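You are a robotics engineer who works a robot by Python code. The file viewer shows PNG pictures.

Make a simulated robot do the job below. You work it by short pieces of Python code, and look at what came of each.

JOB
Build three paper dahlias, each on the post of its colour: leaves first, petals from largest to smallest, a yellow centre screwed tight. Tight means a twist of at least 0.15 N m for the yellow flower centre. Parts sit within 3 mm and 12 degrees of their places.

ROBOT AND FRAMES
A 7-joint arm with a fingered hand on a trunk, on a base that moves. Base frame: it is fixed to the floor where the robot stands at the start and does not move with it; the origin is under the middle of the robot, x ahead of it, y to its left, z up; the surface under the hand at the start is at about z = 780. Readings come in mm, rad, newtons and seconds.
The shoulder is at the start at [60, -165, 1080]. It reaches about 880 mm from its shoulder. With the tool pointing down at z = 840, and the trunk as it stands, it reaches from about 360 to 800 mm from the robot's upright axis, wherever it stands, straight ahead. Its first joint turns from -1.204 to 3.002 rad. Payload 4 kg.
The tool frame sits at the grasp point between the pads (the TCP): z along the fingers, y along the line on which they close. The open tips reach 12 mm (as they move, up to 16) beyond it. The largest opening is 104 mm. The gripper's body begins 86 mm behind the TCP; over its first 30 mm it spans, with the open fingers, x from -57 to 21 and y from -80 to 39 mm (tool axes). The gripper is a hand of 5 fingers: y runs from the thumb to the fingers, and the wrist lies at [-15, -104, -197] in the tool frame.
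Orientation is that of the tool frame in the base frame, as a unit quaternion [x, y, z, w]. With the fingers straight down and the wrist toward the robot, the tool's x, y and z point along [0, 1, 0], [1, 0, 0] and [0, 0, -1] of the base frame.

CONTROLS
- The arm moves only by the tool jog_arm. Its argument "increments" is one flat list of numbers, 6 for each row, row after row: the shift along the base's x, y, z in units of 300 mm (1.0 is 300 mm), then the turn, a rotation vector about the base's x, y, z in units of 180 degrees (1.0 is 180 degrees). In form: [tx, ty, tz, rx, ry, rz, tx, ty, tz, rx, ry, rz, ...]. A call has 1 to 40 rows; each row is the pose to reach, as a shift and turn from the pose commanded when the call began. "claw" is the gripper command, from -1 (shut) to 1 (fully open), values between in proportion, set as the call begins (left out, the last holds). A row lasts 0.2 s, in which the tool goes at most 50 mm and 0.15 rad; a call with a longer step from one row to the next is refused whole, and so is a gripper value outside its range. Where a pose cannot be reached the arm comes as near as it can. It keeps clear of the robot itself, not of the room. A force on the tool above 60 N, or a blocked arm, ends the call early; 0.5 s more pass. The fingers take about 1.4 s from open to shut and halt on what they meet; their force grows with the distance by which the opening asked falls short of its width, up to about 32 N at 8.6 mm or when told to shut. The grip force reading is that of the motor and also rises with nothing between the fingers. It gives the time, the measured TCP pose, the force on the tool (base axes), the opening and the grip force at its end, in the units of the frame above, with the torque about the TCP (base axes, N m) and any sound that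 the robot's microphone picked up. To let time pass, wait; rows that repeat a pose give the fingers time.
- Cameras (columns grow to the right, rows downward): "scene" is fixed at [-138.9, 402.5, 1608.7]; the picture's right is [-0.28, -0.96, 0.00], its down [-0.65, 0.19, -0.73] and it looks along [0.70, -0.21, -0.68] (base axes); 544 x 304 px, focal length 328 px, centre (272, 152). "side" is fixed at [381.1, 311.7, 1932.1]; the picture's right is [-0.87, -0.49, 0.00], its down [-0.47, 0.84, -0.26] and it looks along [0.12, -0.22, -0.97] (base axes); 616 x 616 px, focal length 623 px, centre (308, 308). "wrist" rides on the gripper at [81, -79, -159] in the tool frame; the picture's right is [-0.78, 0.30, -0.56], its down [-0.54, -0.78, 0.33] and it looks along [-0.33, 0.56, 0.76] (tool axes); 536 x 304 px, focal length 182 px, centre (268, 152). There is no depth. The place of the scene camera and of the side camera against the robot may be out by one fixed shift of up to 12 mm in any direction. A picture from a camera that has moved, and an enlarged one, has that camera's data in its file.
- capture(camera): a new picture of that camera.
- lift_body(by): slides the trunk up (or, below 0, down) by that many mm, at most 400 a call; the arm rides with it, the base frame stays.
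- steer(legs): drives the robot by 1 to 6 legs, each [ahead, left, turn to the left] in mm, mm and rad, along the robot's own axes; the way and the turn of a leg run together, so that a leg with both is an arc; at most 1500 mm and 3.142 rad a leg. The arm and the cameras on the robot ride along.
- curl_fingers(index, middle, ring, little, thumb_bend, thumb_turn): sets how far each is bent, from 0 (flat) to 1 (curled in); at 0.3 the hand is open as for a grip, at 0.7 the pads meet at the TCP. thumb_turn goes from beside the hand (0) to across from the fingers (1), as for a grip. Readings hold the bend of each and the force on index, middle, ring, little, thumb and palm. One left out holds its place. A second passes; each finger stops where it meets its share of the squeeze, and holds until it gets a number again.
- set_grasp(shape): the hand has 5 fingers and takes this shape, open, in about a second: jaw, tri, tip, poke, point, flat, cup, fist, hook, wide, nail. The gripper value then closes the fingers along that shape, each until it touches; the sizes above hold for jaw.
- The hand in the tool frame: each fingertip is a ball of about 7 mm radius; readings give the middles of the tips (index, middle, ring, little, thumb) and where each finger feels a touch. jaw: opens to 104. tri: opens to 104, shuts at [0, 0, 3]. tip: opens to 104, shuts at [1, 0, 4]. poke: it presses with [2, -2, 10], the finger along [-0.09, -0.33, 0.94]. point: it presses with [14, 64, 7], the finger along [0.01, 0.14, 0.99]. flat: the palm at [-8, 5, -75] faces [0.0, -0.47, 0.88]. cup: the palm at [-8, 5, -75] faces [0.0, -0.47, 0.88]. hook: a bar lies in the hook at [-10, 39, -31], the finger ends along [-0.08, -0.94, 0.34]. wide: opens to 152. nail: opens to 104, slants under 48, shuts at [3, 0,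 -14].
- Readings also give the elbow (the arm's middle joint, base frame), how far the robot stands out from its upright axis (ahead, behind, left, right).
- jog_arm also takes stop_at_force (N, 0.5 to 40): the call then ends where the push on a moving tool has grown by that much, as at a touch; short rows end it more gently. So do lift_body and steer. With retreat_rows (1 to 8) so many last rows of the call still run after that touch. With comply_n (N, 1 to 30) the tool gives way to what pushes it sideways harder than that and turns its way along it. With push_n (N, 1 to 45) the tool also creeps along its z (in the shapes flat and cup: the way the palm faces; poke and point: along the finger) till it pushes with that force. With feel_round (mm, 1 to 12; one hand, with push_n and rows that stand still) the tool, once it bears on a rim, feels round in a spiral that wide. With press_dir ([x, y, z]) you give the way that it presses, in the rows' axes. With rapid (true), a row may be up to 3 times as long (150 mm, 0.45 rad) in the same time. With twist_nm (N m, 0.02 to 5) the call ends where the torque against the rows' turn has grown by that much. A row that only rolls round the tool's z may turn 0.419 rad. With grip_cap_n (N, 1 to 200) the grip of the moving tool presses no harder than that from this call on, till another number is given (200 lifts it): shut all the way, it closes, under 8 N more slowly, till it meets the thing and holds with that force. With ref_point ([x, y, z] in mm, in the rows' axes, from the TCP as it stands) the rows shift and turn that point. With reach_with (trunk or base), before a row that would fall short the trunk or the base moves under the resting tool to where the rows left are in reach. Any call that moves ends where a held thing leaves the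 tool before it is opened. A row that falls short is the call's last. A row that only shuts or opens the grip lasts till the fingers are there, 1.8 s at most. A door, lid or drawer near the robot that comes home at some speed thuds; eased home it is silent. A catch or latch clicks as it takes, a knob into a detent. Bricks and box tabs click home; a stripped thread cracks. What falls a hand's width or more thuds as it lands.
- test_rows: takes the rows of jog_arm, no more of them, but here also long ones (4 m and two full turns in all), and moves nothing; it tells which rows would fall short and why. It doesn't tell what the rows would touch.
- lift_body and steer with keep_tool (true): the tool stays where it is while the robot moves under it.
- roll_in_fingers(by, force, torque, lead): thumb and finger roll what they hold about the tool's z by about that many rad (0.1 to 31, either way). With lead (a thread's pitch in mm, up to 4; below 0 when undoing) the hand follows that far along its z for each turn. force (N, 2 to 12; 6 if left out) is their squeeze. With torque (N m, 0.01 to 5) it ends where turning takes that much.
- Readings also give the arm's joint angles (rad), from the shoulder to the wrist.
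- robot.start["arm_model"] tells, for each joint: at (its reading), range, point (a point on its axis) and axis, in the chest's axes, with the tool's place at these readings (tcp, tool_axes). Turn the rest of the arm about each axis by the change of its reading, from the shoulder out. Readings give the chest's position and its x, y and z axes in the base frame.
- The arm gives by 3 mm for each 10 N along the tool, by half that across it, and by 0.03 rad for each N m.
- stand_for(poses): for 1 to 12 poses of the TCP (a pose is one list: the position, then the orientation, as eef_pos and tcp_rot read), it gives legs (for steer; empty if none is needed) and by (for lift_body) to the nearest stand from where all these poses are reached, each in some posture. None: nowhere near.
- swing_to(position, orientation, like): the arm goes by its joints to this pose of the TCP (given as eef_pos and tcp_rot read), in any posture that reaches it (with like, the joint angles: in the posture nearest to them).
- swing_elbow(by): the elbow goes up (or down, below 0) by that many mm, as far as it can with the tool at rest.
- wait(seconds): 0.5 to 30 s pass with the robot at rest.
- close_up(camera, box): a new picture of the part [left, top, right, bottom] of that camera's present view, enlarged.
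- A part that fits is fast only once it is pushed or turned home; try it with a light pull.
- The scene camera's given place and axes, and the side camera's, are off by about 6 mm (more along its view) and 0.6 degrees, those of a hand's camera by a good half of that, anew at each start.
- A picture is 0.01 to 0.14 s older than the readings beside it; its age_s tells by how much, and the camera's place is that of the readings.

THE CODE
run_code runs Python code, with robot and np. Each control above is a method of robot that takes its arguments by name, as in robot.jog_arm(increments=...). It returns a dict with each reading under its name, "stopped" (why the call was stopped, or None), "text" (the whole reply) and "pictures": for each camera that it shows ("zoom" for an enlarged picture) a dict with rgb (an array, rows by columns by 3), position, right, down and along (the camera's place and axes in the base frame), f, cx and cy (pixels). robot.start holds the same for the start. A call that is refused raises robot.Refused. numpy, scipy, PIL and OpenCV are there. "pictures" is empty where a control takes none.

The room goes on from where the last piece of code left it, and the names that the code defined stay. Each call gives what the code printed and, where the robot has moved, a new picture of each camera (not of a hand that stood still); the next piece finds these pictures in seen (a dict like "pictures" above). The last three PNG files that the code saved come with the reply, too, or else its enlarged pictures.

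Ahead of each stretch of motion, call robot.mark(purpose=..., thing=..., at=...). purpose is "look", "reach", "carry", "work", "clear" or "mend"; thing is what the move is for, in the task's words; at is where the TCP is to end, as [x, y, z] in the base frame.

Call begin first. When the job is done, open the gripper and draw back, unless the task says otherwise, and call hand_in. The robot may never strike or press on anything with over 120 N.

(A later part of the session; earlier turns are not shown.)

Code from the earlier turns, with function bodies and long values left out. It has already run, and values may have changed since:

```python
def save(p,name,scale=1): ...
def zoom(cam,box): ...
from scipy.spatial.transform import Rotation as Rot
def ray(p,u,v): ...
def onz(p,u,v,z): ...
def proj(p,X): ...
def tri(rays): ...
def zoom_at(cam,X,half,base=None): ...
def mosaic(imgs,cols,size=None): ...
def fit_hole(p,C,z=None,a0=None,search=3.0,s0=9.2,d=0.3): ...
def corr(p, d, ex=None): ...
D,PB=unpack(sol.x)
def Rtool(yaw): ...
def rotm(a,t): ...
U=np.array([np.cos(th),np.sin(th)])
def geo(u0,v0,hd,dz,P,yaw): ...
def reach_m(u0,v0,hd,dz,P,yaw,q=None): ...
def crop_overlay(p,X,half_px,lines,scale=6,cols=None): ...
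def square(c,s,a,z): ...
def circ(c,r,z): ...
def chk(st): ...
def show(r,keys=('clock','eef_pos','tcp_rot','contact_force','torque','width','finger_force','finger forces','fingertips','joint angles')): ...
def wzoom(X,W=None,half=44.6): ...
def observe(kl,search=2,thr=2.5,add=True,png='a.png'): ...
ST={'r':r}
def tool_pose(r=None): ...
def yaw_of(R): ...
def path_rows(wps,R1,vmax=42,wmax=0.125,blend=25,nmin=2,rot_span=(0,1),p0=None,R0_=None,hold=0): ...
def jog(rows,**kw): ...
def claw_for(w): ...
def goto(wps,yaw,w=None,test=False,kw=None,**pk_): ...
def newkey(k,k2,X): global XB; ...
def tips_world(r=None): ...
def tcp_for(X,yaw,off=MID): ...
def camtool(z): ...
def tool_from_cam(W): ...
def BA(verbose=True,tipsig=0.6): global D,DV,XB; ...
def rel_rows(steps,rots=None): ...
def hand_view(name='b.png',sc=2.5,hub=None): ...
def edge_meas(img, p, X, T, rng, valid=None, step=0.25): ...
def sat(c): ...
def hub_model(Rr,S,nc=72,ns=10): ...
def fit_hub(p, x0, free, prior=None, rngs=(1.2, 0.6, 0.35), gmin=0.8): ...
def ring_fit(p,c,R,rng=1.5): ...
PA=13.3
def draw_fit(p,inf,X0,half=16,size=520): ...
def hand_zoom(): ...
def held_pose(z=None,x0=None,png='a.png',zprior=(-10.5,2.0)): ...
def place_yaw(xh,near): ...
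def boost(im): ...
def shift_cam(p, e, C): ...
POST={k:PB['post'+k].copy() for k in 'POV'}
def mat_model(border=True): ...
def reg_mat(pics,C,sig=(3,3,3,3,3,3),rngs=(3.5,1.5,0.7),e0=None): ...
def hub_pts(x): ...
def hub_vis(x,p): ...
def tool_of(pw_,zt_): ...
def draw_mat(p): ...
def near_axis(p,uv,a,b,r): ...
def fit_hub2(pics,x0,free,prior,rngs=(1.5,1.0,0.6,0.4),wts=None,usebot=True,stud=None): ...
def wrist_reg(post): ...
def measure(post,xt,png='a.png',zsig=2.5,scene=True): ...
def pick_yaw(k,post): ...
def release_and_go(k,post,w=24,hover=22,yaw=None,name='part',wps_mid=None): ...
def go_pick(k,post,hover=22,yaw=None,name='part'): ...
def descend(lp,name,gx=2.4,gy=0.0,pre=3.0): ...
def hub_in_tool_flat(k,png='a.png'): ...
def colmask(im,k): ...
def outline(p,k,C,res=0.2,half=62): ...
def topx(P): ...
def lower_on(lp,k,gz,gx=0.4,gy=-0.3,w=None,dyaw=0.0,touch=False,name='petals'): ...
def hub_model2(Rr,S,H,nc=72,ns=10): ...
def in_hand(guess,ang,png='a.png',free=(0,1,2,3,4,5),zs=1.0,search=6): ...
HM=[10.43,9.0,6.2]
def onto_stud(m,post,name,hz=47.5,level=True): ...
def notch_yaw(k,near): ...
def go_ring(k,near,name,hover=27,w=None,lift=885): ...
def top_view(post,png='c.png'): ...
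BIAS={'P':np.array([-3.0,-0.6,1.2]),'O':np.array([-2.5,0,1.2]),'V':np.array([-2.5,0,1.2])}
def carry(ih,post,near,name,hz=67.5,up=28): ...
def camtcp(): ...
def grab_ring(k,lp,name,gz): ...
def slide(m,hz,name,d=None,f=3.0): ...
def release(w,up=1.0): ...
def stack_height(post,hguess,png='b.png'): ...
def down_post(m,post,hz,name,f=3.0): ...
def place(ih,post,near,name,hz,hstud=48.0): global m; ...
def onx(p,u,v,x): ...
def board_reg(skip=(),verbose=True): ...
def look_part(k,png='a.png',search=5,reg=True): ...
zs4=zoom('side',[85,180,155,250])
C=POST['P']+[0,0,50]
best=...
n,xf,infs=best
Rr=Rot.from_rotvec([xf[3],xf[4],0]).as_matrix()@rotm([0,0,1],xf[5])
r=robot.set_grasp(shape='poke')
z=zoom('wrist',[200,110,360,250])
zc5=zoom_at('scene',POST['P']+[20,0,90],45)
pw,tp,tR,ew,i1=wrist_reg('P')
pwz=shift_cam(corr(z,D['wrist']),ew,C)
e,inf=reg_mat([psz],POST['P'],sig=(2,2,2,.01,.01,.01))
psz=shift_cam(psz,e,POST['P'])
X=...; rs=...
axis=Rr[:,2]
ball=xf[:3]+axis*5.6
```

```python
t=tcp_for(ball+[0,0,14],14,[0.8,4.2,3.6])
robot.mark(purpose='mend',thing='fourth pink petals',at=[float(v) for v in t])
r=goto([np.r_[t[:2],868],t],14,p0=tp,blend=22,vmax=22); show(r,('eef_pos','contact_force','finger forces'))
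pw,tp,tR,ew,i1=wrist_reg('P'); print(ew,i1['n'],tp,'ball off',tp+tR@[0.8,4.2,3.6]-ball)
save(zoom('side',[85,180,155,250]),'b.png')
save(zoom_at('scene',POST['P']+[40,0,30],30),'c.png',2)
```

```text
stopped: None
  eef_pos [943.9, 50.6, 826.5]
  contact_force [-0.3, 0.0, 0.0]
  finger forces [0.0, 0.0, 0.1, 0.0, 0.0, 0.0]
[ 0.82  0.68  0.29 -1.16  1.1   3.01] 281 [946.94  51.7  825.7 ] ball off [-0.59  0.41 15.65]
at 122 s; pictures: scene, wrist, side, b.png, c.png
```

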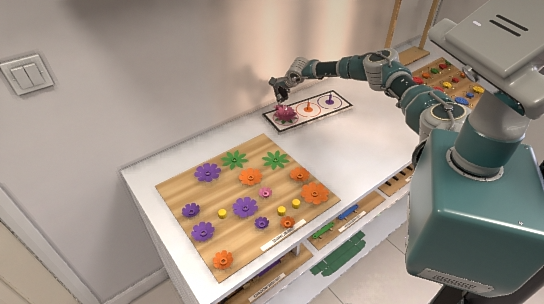

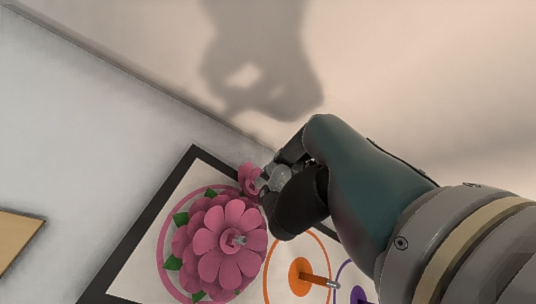

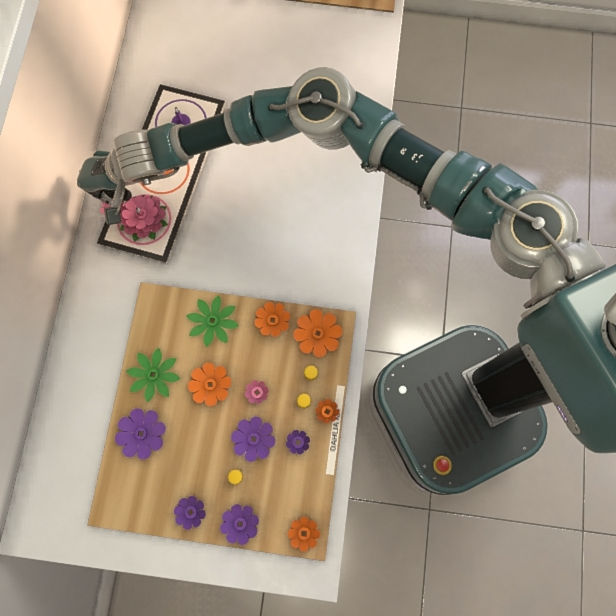

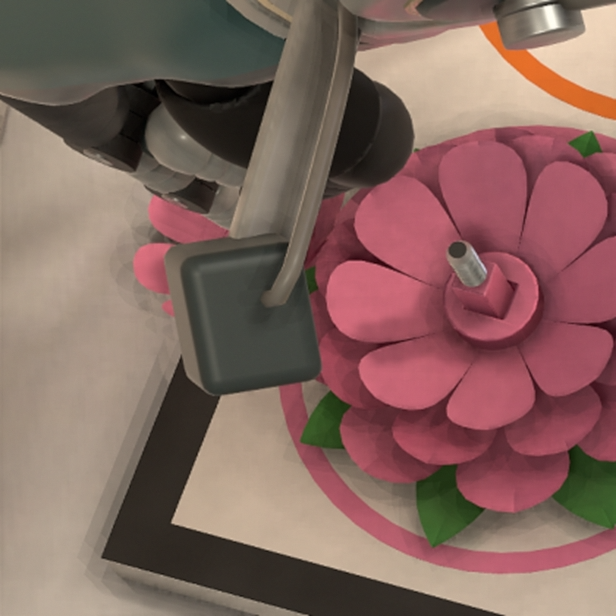

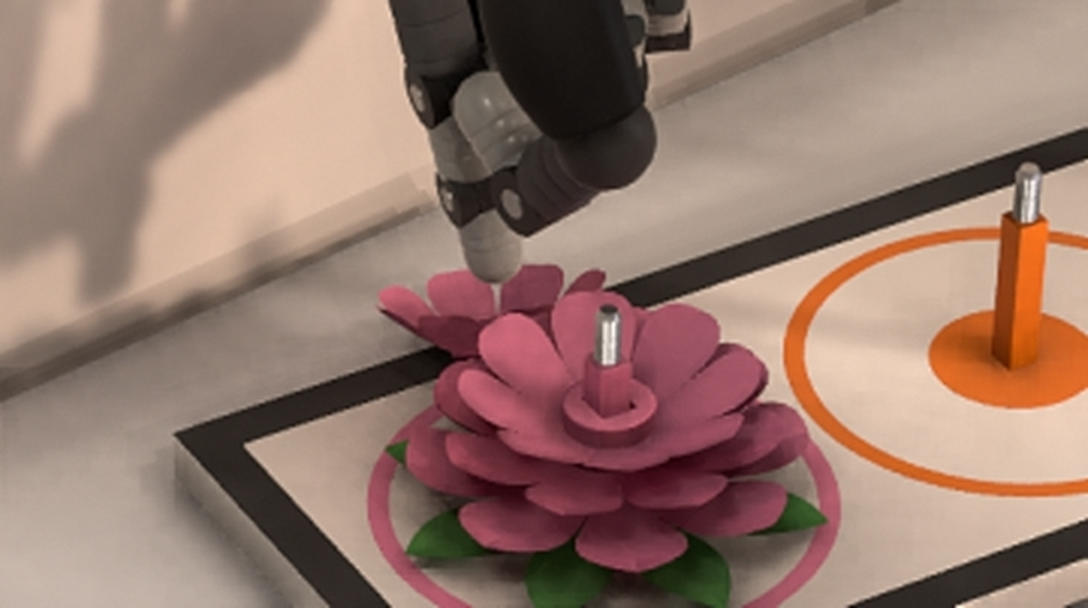

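```python
d=np.array([0.3,-0.4,0])
r=jog(rel_rows([d+[0,0,-h] for h in (3,7,11,13.5,15,16,16.8)]),stop_at_force=1.8); show(r,('eef_pos','contact_force','finger forces','touch'))
pw,tp,tR,ew,i1=wrist_reg('P'); print(ew,i1['n'],tp,'ball off',tp+tR@[0.8,4.2,3.6]-ball)
z=zoom('wrist',[215,135,305,215]); save(boost(z['rgb']),'a.png',2.5)
save(zoom_at('scene',POST['P']+[40,0,30],30),'c.png',2)
```

```text
stopped: stopped in row 7: the force on the tool changed by as much as was asked; the commanded pose now lies on the row's line, as far along as the tool got
  eef_pos [945.8, 50.0, 812.4]
  contact_force [0.7, 0.5, 1.0]
  finger forces [2.4, 0.0, 0.0, 0.0, 0.1, 0.0]
  touch [[2.7, -1.5, 8.7], None, None, None, None]
[ 1.6  -0.07 -1.3   0.03  1.12  3.73] 214 [947.95  51.69 810.51] ball off [0.41 0.4  0.46]
at 124 s; pictures: scene, wrist, side, a.png, c.png
```

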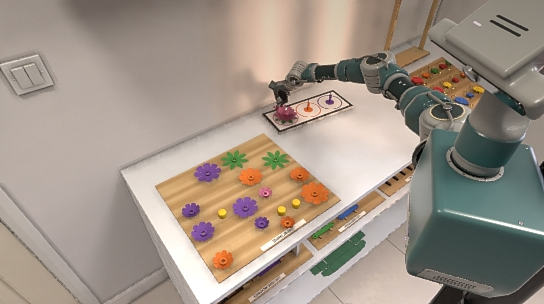

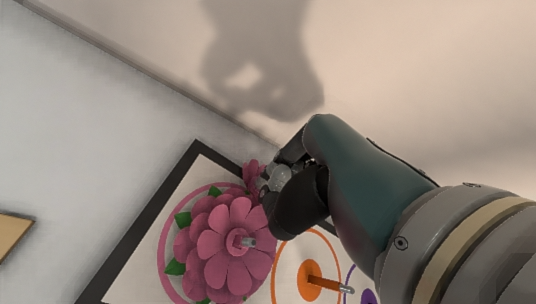

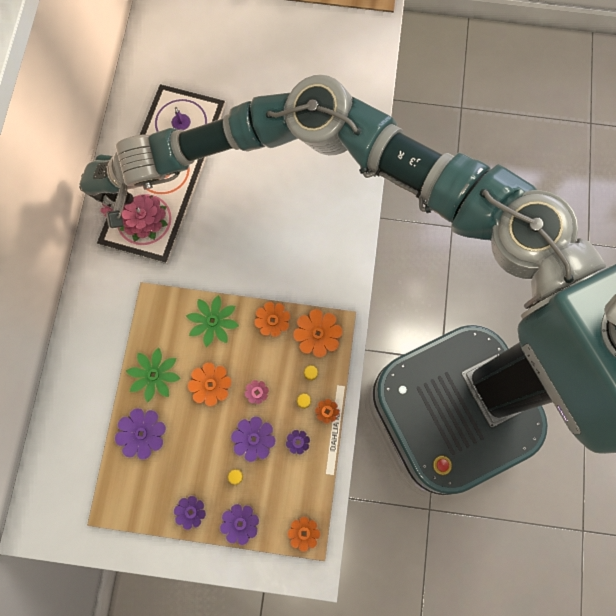

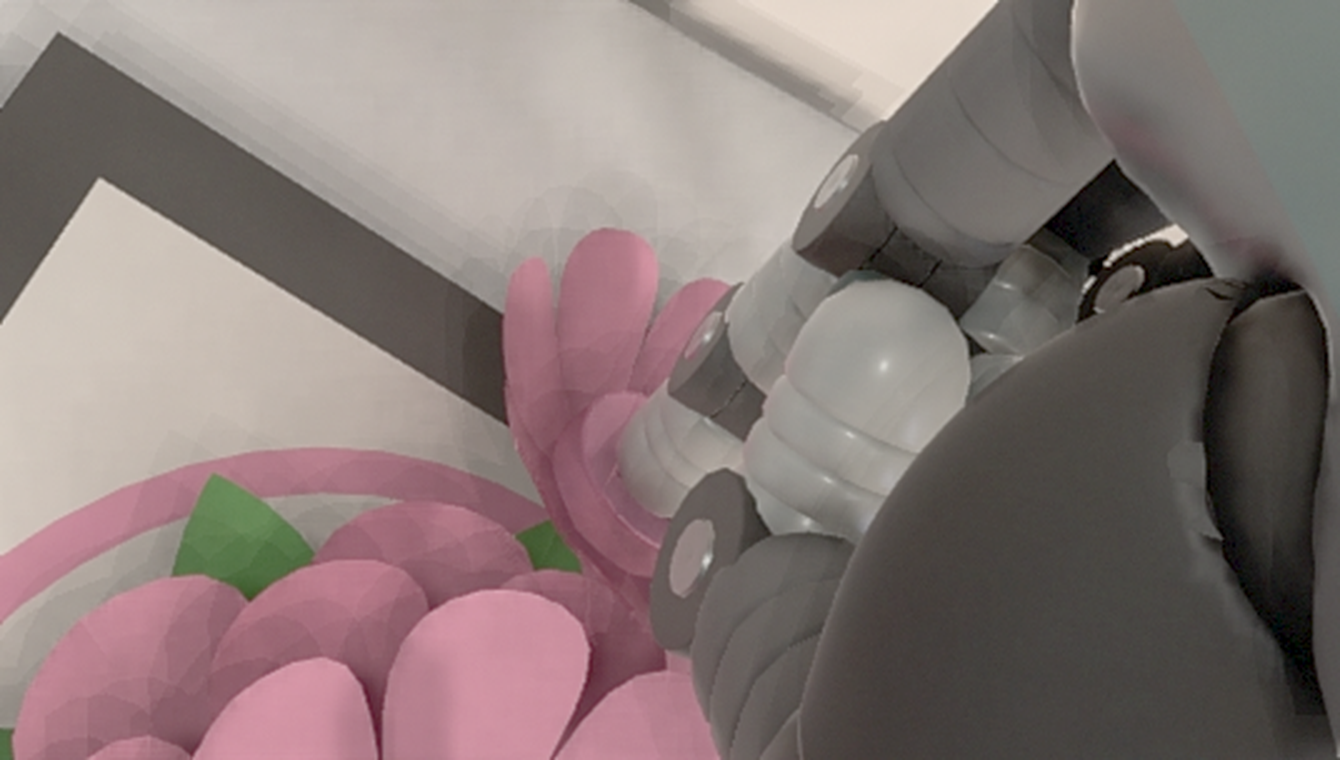

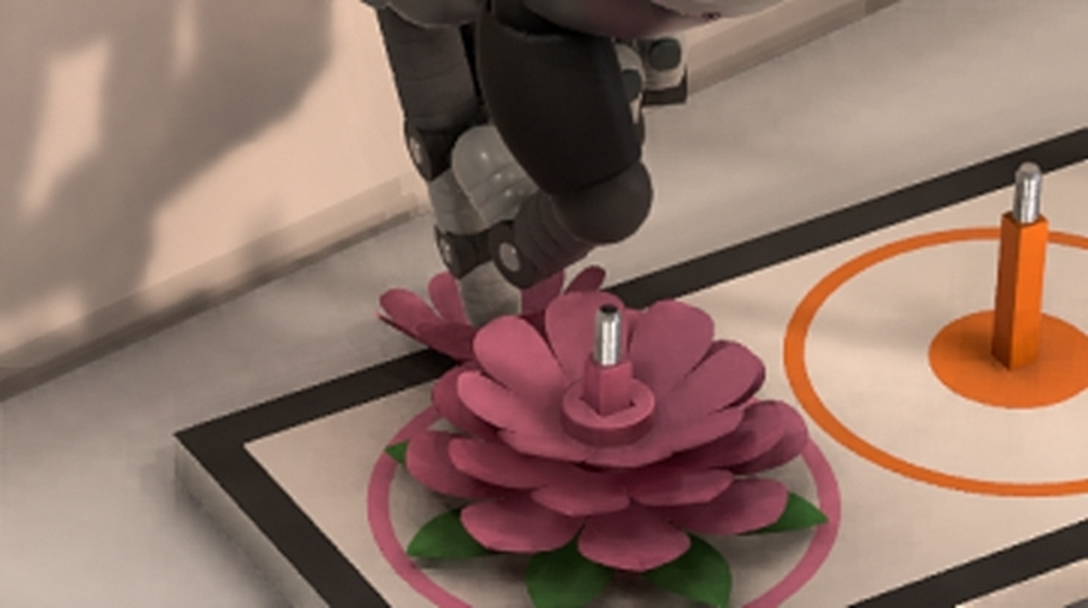

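```python
e1=np.array([np.cos(np.radians(PA)),np.sin(np.radians(PA)),0]);e2=np.array([-e1[1],e1[0],0])
robot.mark(purpose='mend',thing='fourth pink petals',at=[float(v) for v in tp-42*e2-3*e1-[0,0,3]])
s=np.linspace(0,1,15)[1:]; s=s*s*(3-2*s)*0.5+s*0.5
r=jog(rel_rows([-42*si*e2-2.5*si*e1 for si in s]),push_n=1.5,press_dir=[0,0,-1]); show(r,('eef_pos','contact_force','finger forces','touch'))
pw,tp,tR,ew,i1=wrist_reg('P'); b_=tp+tR@[0.8,4.2,3.6]-POST['P']; print(ew,i1['n'],'ball',b_@e1,b_@e2,b_[2])
z=zoom('wrist',[215,135,305,215]); save(boost(z['rgb']),'a.png',2.5)
save(zoom_at('scene',POST['P']+[50,-30,30],30),'c.png',2)
```

```text
stopped: None
  eef_pos [955.0, 7.2, 808.4]
  contact_force [0.4, -0.8, 1.5]
  finger forces [1.5, 0.0, 0.0, 0.1, 0.0, 0.0]
  touch [[2.5, -0.3, 8.2], None, None, None, None]
[ 1.24  1.55 -1.06 -0.42  0.32  3.48] 309 ball 61.002669343650204 -49.51298099119262 12.121343269751605
at 127 s; pictures: scene, wrist, side, a.png, c.png
```

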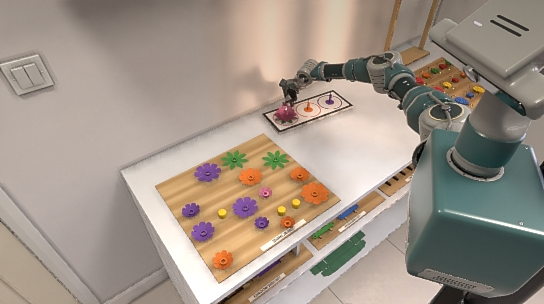

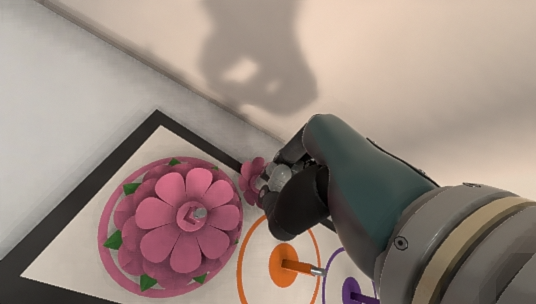

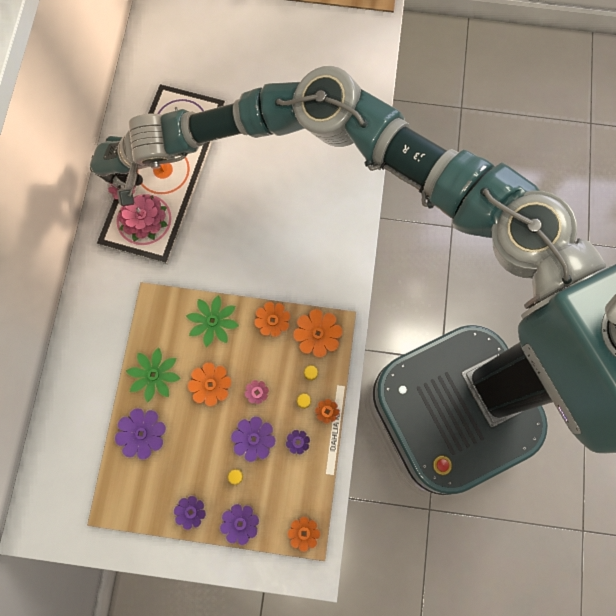

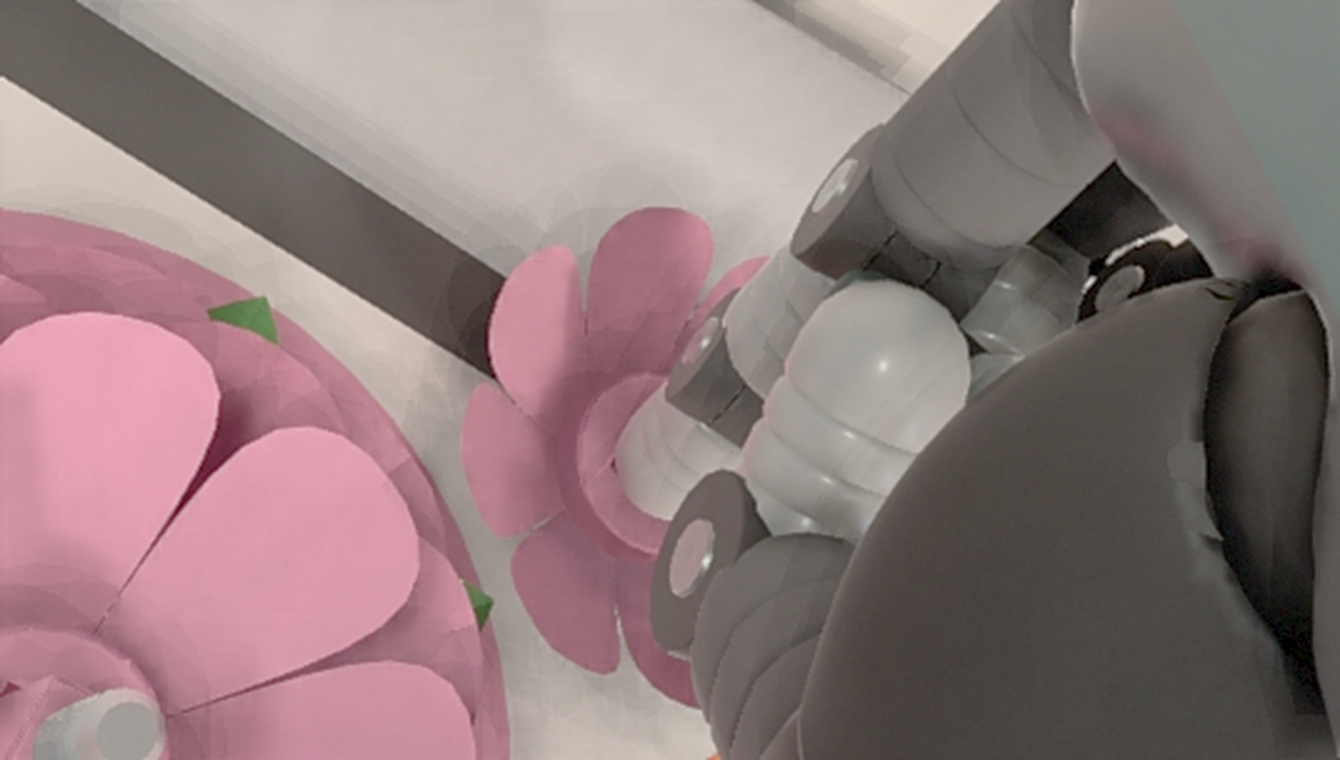

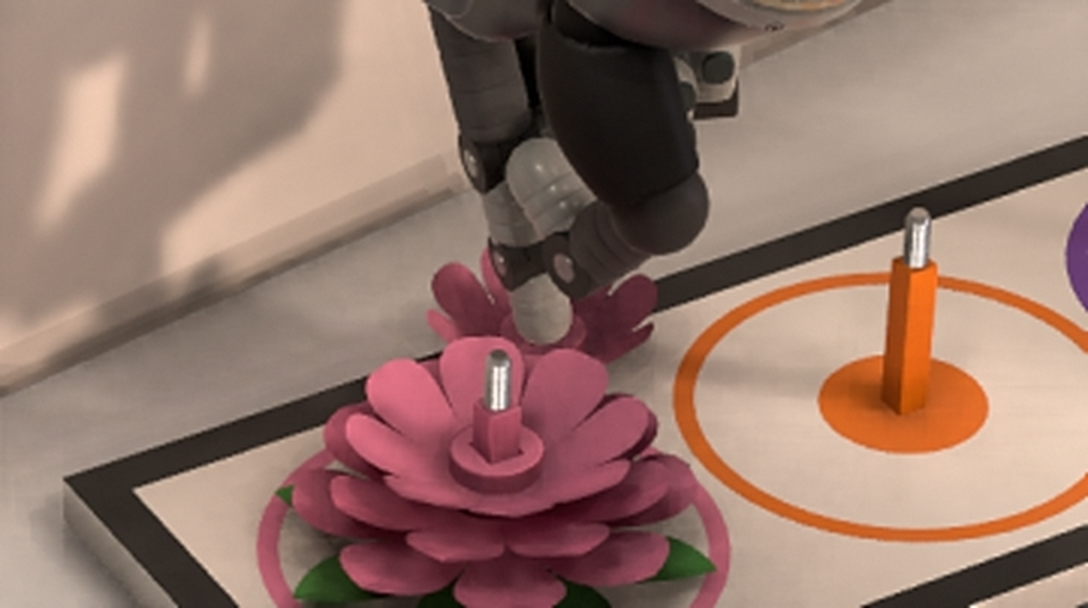

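```python
dd=-21*e1-26*e2
robot.mark(purpose='mend',thing='fourth pink petals',at=[float(v) for v in tp+dd])
s=np.linspace(0,1,10)[1:]; s=s*s*(3-2*s)*0.5+s*0.5
r=jog(rel_rows([si*dd for si in s]),push_n=1.5,press_dir=[0,0,-1]); show(r,('eef_pos','contact_force','finger forces','touch'))
p0=tool_pose()[0]
r=goto([p0+[0,0,36]],14,vmax=14); show(r,('eef_pos','contact_force','finger forces'))
r=robot.set_grasp(shape='tip'); ST['r']=r; show(r,('eef_pos','width','contact_force','finger forces'))
```

```text
stopped: None
  eef_pos [937.3, -21.1, 809.4]
  contact_force [-0.3, 1.3, 2.8]
  finger forces [4.4, 0.1, 0.0, 0.1, 0.0, 0.0]
  touch [[1.2, 3.3, 7.9], None, None, None, None]
stopped: None
  eef_pos [937.5, -21.4, 840.6]
  contact_force [0.8, 0.4, 0.3]
  finger forces [0.0, 0.0, 0.0, 0.0, 0.0, 0.0]
stopped: None
  eef_pos [937.3, -21.5, 840.4]
  width 95.3
  contact_force [0.1, -0.5, -0.1]
  finger forces [0.0, 0.1, 0.1, 0.0, 0.0, 0.0]
at 132 s; pictures: scene, wrist, side
```

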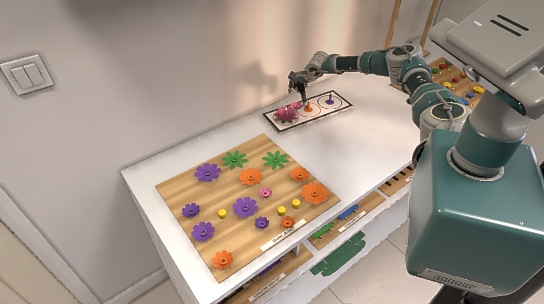

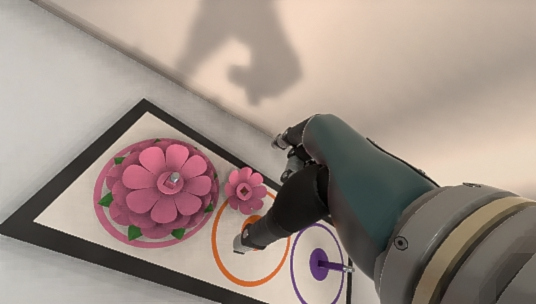

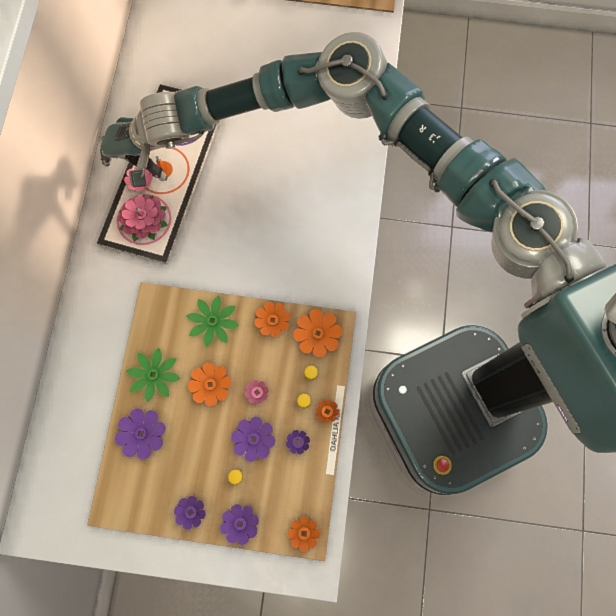

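```python
def look_on_mat(X0,post='P',png='a.png',a0=None):
    pw,tp,tR,ew,i1=wrist_reg(post); C=POST[post]+[0,0,50]
    zh=wzoom(X0); pc=shift_cam(corr(zh,D['wrist']),ew,C)
    q,s=fit_hole(pc,X0,a0=a0,search=5,s0=9.3)
    x,infs,_=fit_hub2([pc],[q[0],q[1],X0[2],0,0,q[2],*HM],[0,1,5],{},rngs=(0.8,0.5))
    xt=(x[:3]-tp)@tR; print('reg',i1['n'],'hub',x[:3],'ang',np.degrees(x[5]).round(1),'in tool',xt,infs[0]['n'],infs[0]['tot'],'tool yaw',yaw_of(Rot.from_matrix(tR)).round(1))
    if png: save(boost(draw_fit(pc,infs[0],x[:3],size=700,half=34)),png)
    return dict(x=x,xt=xt,tp=tp,tR=tR)
lp=look_on_mat(POST['P']+40*e1-76*e2+[0,0,6.6])
```

```text
reg 488 hub [939.74 -19.77 797.67] ang -7.5 in tool [ 0.56  0.2  43.15] 148 156 tool yaw 13.8
at 136 s; pictures: a.png
```

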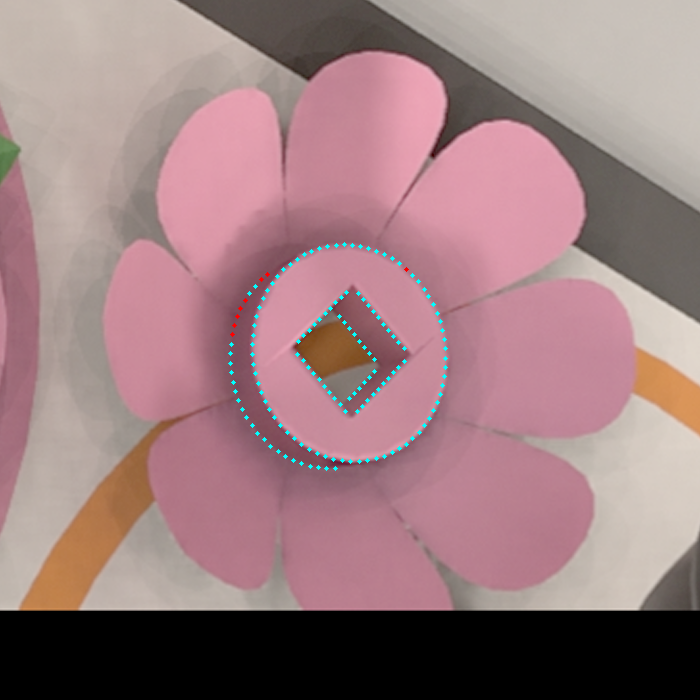

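```python
dy=np.degrees(lp['x'][5])-yaw_of(Rot.from_matrix(lp['tR']))
d=lp['tR']@(lp['xt']-np.array([0,0,11.2]))
robot.mark(purpose='mend',thing='fourth pink petals',at=[float(v) for v in lp['tp']+d])
fr=np.array([.15,.45,.78,1,1,1,1,1,1]); fz=np.array([0,0.03,.1,.25,.45,.65,.82,.94,1])
r=jog(rel_rows([np.r_[d[:2]*f,d[2]*g] for f,g in zip(fr,fz)],[[0,0,np.radians(dy)*f] for f in fr]),claw=claw_for(68),stop_at_force=2.5); show(r,('eef_pos','width','contact_force','finger forces','fingertips'))
lp=look_on_mat(lp['x'][:3],a0=lp['x'][5])
```

```text
stopped: None
  eef_pos [938.0, -21.7, 811.3]
  width 69.0
  contact_force [-0.4, 0.4, 0.1]
  finger forces [0.0, 0.0, 0.0, 0.0, 0.0, 0.0]
  fingertips [[0.2, 40.8, 3.6], [-8.6, -3.8, -47.2], [-25.0, -7.7, -55.2], [-36.5, -7.9, -61.7], [1.2, -41.3, 2.9]]
reg 320 hub [939.76 -19.85 797.67] ang -7.0 in tool [-0.24 -0.66 11.9 ] 140 157 tool yaw -7.3
at 138 s; pictures: scene, wrist, side, a.png
```

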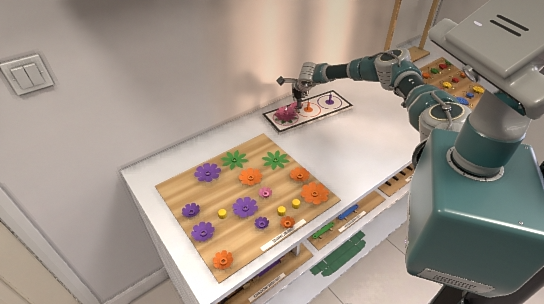

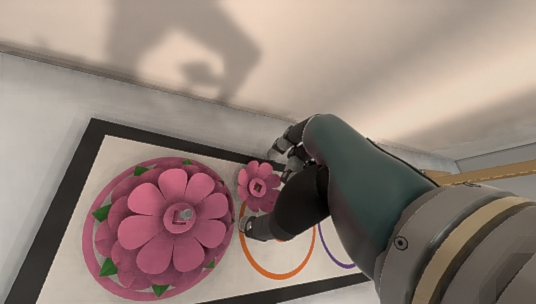

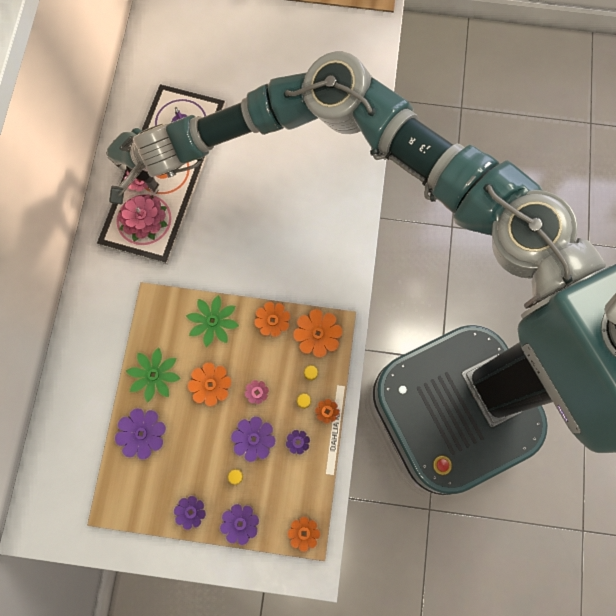

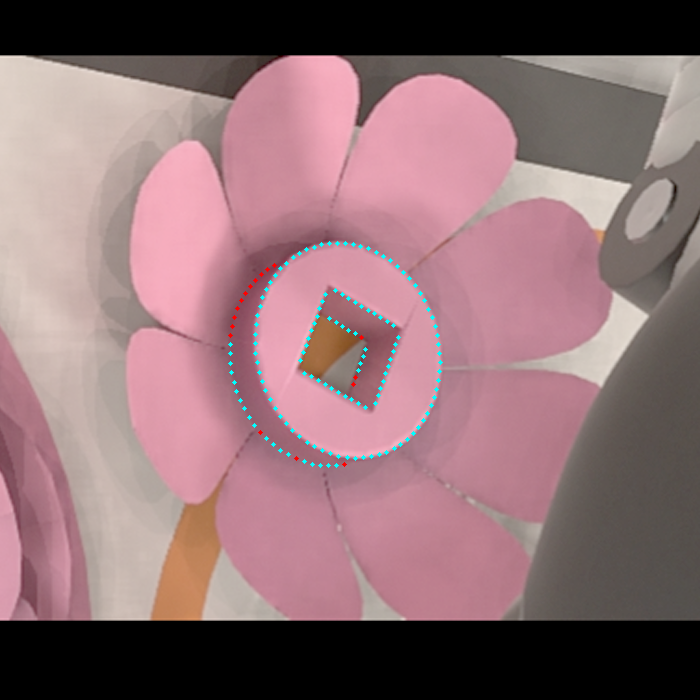

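```python
r=jog(rel_rows([[0,0,-0.7]]*5),claw=claw_for(40),grip_cap_n=3); show(r,('clock','width','finger_force','contact_force','finger forces','touch','fingertips'))
ims=[]
def snap(g,ang):
    ih=in_hand(g,ang,zs=2,png=None); ims.append(boost(hand_zoom()['rgb'])); return ih
ih=snap([0,0,11],lp['x'][5])
r=jog(rel_rows([[0,0,1.5],[0,0,3],[0,0,4]])); show(r,('clock','width','finger_force','finger forces','touch'))
ih=snap(ih['xt'][:3],lp['x'][5])
for i in range(2):
    r=robot.wait(seconds=2.5); ST['r']=r; show(r,('clock','width','finger_force','finger forces','touch'))
    ih=snap(ih['xt'][:3],lp['x'][5])
save(mosaic(ims,2),'a.png',1.4)
```

```text
stopped: None
  clock 139.9
  width 52.3
  finger_force 2.6
  contact_force [0.5, 0.6, 0.0]
  finger forces [2.5, 0.0, 0.0, 0.1, 2.7, 0.0]
  touch [[0.3, 28.5, 1.9], None, None, None, [-1.1, -27.4, 3.9]]
  fingertips [[0.5, 33.5, 3.3], [-8.9, -4.2, -53.1], [-24.8, -6.9, -59.7], [-37.2, -7.2, -66.2], [-0.3, -34.4, 3.3]]
in hand [-0.5   0.77 10.02] tilt [-0.3  -2.29] hole-yaw 1.2 [10.43  9.    6.2 ] score 7.0 149 157
stopped: None
  clock 141.0
  width 52.3
  finger_force 3.0
  finger forces [2.5, 0.0, 0.0, 0.1, 2.6, 0.0]
  touch [[0.2, 28.2, 1.8], None, None, None, [-0.7, -27.8, 3.4]]
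in hand [-0.37  0.68  9.85] tilt [ 0.17 -2.21] hole-yaw 1.2 [10.43  9.    6.2 ] score 6.8 150 157
stopped: None
  clock 143.5
  width 52.3
  finger_force 2.8
  finger forces [2.6, 0.1, 0.0, 0.0, 2.6, 0.0]
  touch [[-0.3, 28.0, 1.7], None, None, None, [-1.1, -27.8, 4.0]]
in hand [-0.39  0.71  9.9 ] tilt [ 0.11 -2.24] hole-yaw 1.2 [10.43  9.    6.2 ] score 6.3 152 157
stopped: None
  clock 146.0
  width 52.3
  finger_force 3.3
  finger forces [2.5, 0.0, 0.0, 0.0, 2.6, 0.1]
  touch [[-0.5, 27.6, 2.5], None, None, None, [-1.5, -27.2, 4.7]]
in hand [-0.38  0.69  9.88] tilt [ 0.15 -2.24] hole-yaw 1.2 [10.43  9.    6.2 ] score 6.9 152 157
at 146 s; pictures: scene, wrist, side, a.png
```

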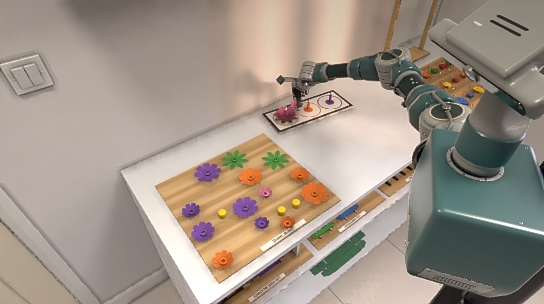

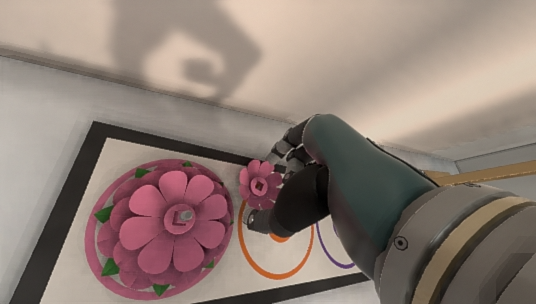

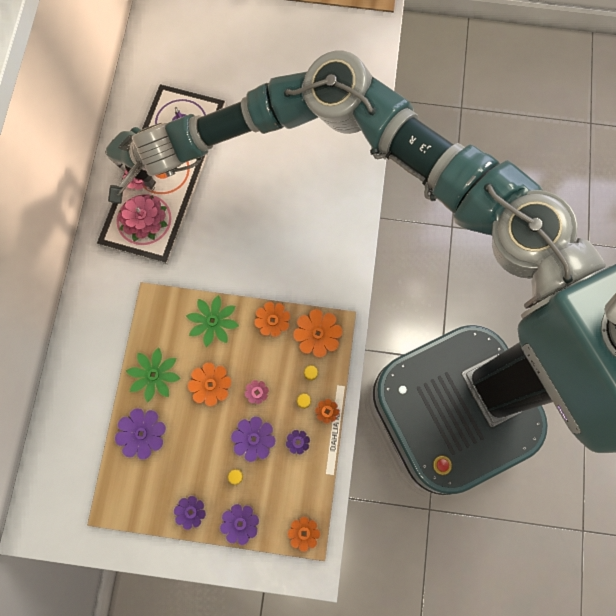

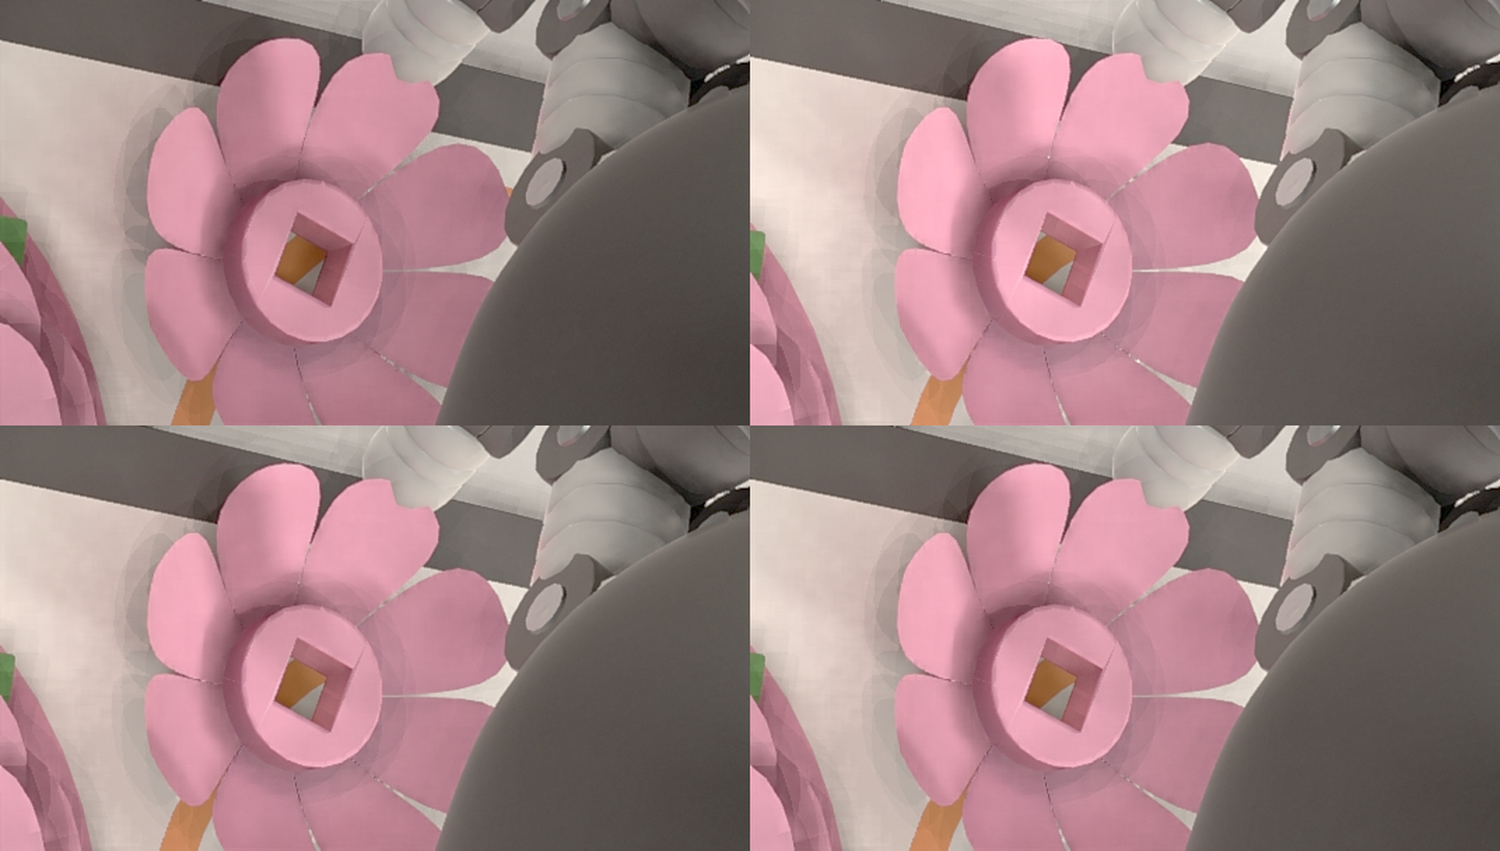

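```python
def path_rows(wps,R1,vmax=42,wmax=0.125,blend=25,nmin=2,rot_span=(0,1),p0=None,R0_=None,hold=0,ramp=3.0):
    pp,RR=tool_pose()
    p0=pp if p0 is None else p0; R0_=RR if R0_ is None else R0_
    P=[p0]+[np.array(w,float) for w in wps]
    pts=[P[0]]
    for i in range(1,len(P)-1):
        a,b,c=P[i-1],P[i],P[i+1]; la=np.linalg.norm(b-a);lc=np.linalg.norm(c-b)
        if la<1e-6 or lc<1e-6: continue
        s=b+(a-b)/la*min(blend,la/2); e=b+(c-b)/lc*min(blend,lc/2)
        for t in np.linspace(0,1,12): pts.append((1-t)**2*s+2*t*(1-t)*b+t*t*e)
    pts.append(P[-1]); pts=np.array(pts)
    L=np.r_[0,np.cumsum(np.linalg.norm(np.diff(pts,axis=0),axis=1)+1e-9)]
    rv=(R1*R0_.inv()).as_rotvec()
    for n in range(nmin,39):
        t=np.arange(1,n+1)/n
        ta=min(0.5,ramp/n)
        s=np.where(t<ta,t*t/(2*ta),np.where(t>1-ta,1-ta-(1-t)**2/(2*ta),t-ta/2))/(1-ta)
        X=np.stack([np.interp(s*L[-1],L,pts[:,j]) for j in range(3)],1)
        f=np.clip((s-rot_span[0])/(rot_span[1]-rot_span[0]),0,1)
        if np.linalg.norm(np.diff(np.r_[[p0],X],axis=0),axis=1).max()<=vmax and np.diff(np.r_[0,f]).max()*np.linalg.norm(rv)<=wmax: break
    rows=np.c_[(X-p0)/300,f[:,None]*rv/np.pi]
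    if hold: rows=np.r_[rows,np.tile(rows[-1],(hold,1))]
    return [float(v) for v in rows.ravel()]
CARRY=dict(vmax=30,ramp=7.0)
def carry(ih,post,near,name,hz=67.5,up=28):
    yaw=PA-ih['dang']; yaw+=90*np.round((near-yaw)/90)
    tgt=tcp_for(POST[post]+[0,0,hz]+BIAS[post],yaw,ih['xt'][:3]); p0=tool_pose()[0]
    far=np.linalg.norm((tgt-p0)[:2])
    if far>150: wps=[p0+[0,0,up+20],np.r_[p0[:2]+0.3*(tgt-p0)[:2],tgt[2]+18],np.r_[tgt[:2]-12*(tgt-p0)[:2]/far,tgt[2]+20],tgt]
    else: wps=[np.r_[p0[:2],tgt[2]+14],tgt+[0,0,14],tgt]
    kw=dict(blend=40 if far>150 else 22,rot_span=(0.12 if far>150 else 0.3,0.9),**CARRY)
    if far<=150: kw['vmax']=16
    rows=path_rows(wps,Rtool(np.radians(yaw)),**kw)
    t=robot.test_rows(increments=rows)['text']
    if not t.startswith('every'): print(t); return None
    robot.mark(purpose='carry',thing=name,at=[float(v) for v in tgt])
    r=jog(rows); print('over post',r['eef_pos'],r['stopped'],r['width'],r['finger forces'],r.get('touch'),'yaw',round(yaw,1),r['joint angles'])
    tl=Rtool(np.radians(yaw)).apply(ih['tilt_t'])
    return np.r_[ih['xt'][:3],tl[:2],np.radians(PA)]
BIAS['P']=np.array([-2.0,-0.6,0.8])
ih['xt'][2]+=0.8
ok=place(ih,'P',13,'fourth pink petals onto the pink post',37.5,hstud=48.5)
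```

```text
over post [885.6, 45.0, 870.5] None 52.3 [2.4, 0.1, 0.0, 0.0, 2.5, 0.0] [[-0.2, 28.0, 1.7], None, None, None, [-1.1, -28.0, 3.5]] yaw 12.1 [1.344, 1.386, -1.621, 1.306, -2.065, 0.833, -2.208]
reg [ 2.09 -0.32 -1.19 -1.03 -1.59  4.37] 428 [ 0.47 -0.47 -0.7  -0.   -0.    0.  ] 563 tool [887.49  46.99 869.41] 12.4
hub-post [ 0.17  0.75 67.27] tilt [ 0.3  -2.52] dang 0.4 [(132, 157), (89, 139)] in tool [-0.97  1.19 11.06]
on stud None [0.1, -0.3, -0.7] [2.5, 0.0, 0.1, 0.0, 2.6, 0.2]
reg [ 2.09  1.13 -1.08 -1.38 -1.18  4.25] 389 [ 0.48 -0.47 -0.73 -0.   -0.    0.  ] 565 tool [888.18  46.16 849.99] 12.4
hub-post [ 0.25 -0.06 48.27] tilt [ 0.13 -0.37] dang -0.1 [(104, 121), (52, 94)] in tool [-0.79  1.02 10.62]
down post None [0.5, -0.5, 0.5] [2.4, 0.1, 0.1, 0.0, 2.6, 0.1] 52.4
reg [ 1.12 -0.66 -0.16 -1.19 -0.96  2.67] 350 [ 0.45 -0.44 -0.71 -0.   -0.    0.  ] 570 tool [887.61  46.17 839.94] 12.4
hub-post [-0.65  0.12 38.89] tilt [ 0.28 -1.68] dang 0.7 [(76, 88), (35, 72)] in tool [-0.57  0.69  9.96]
at 154 s; pictures: scene, wrist, side, a.png, b.png, c.png
```

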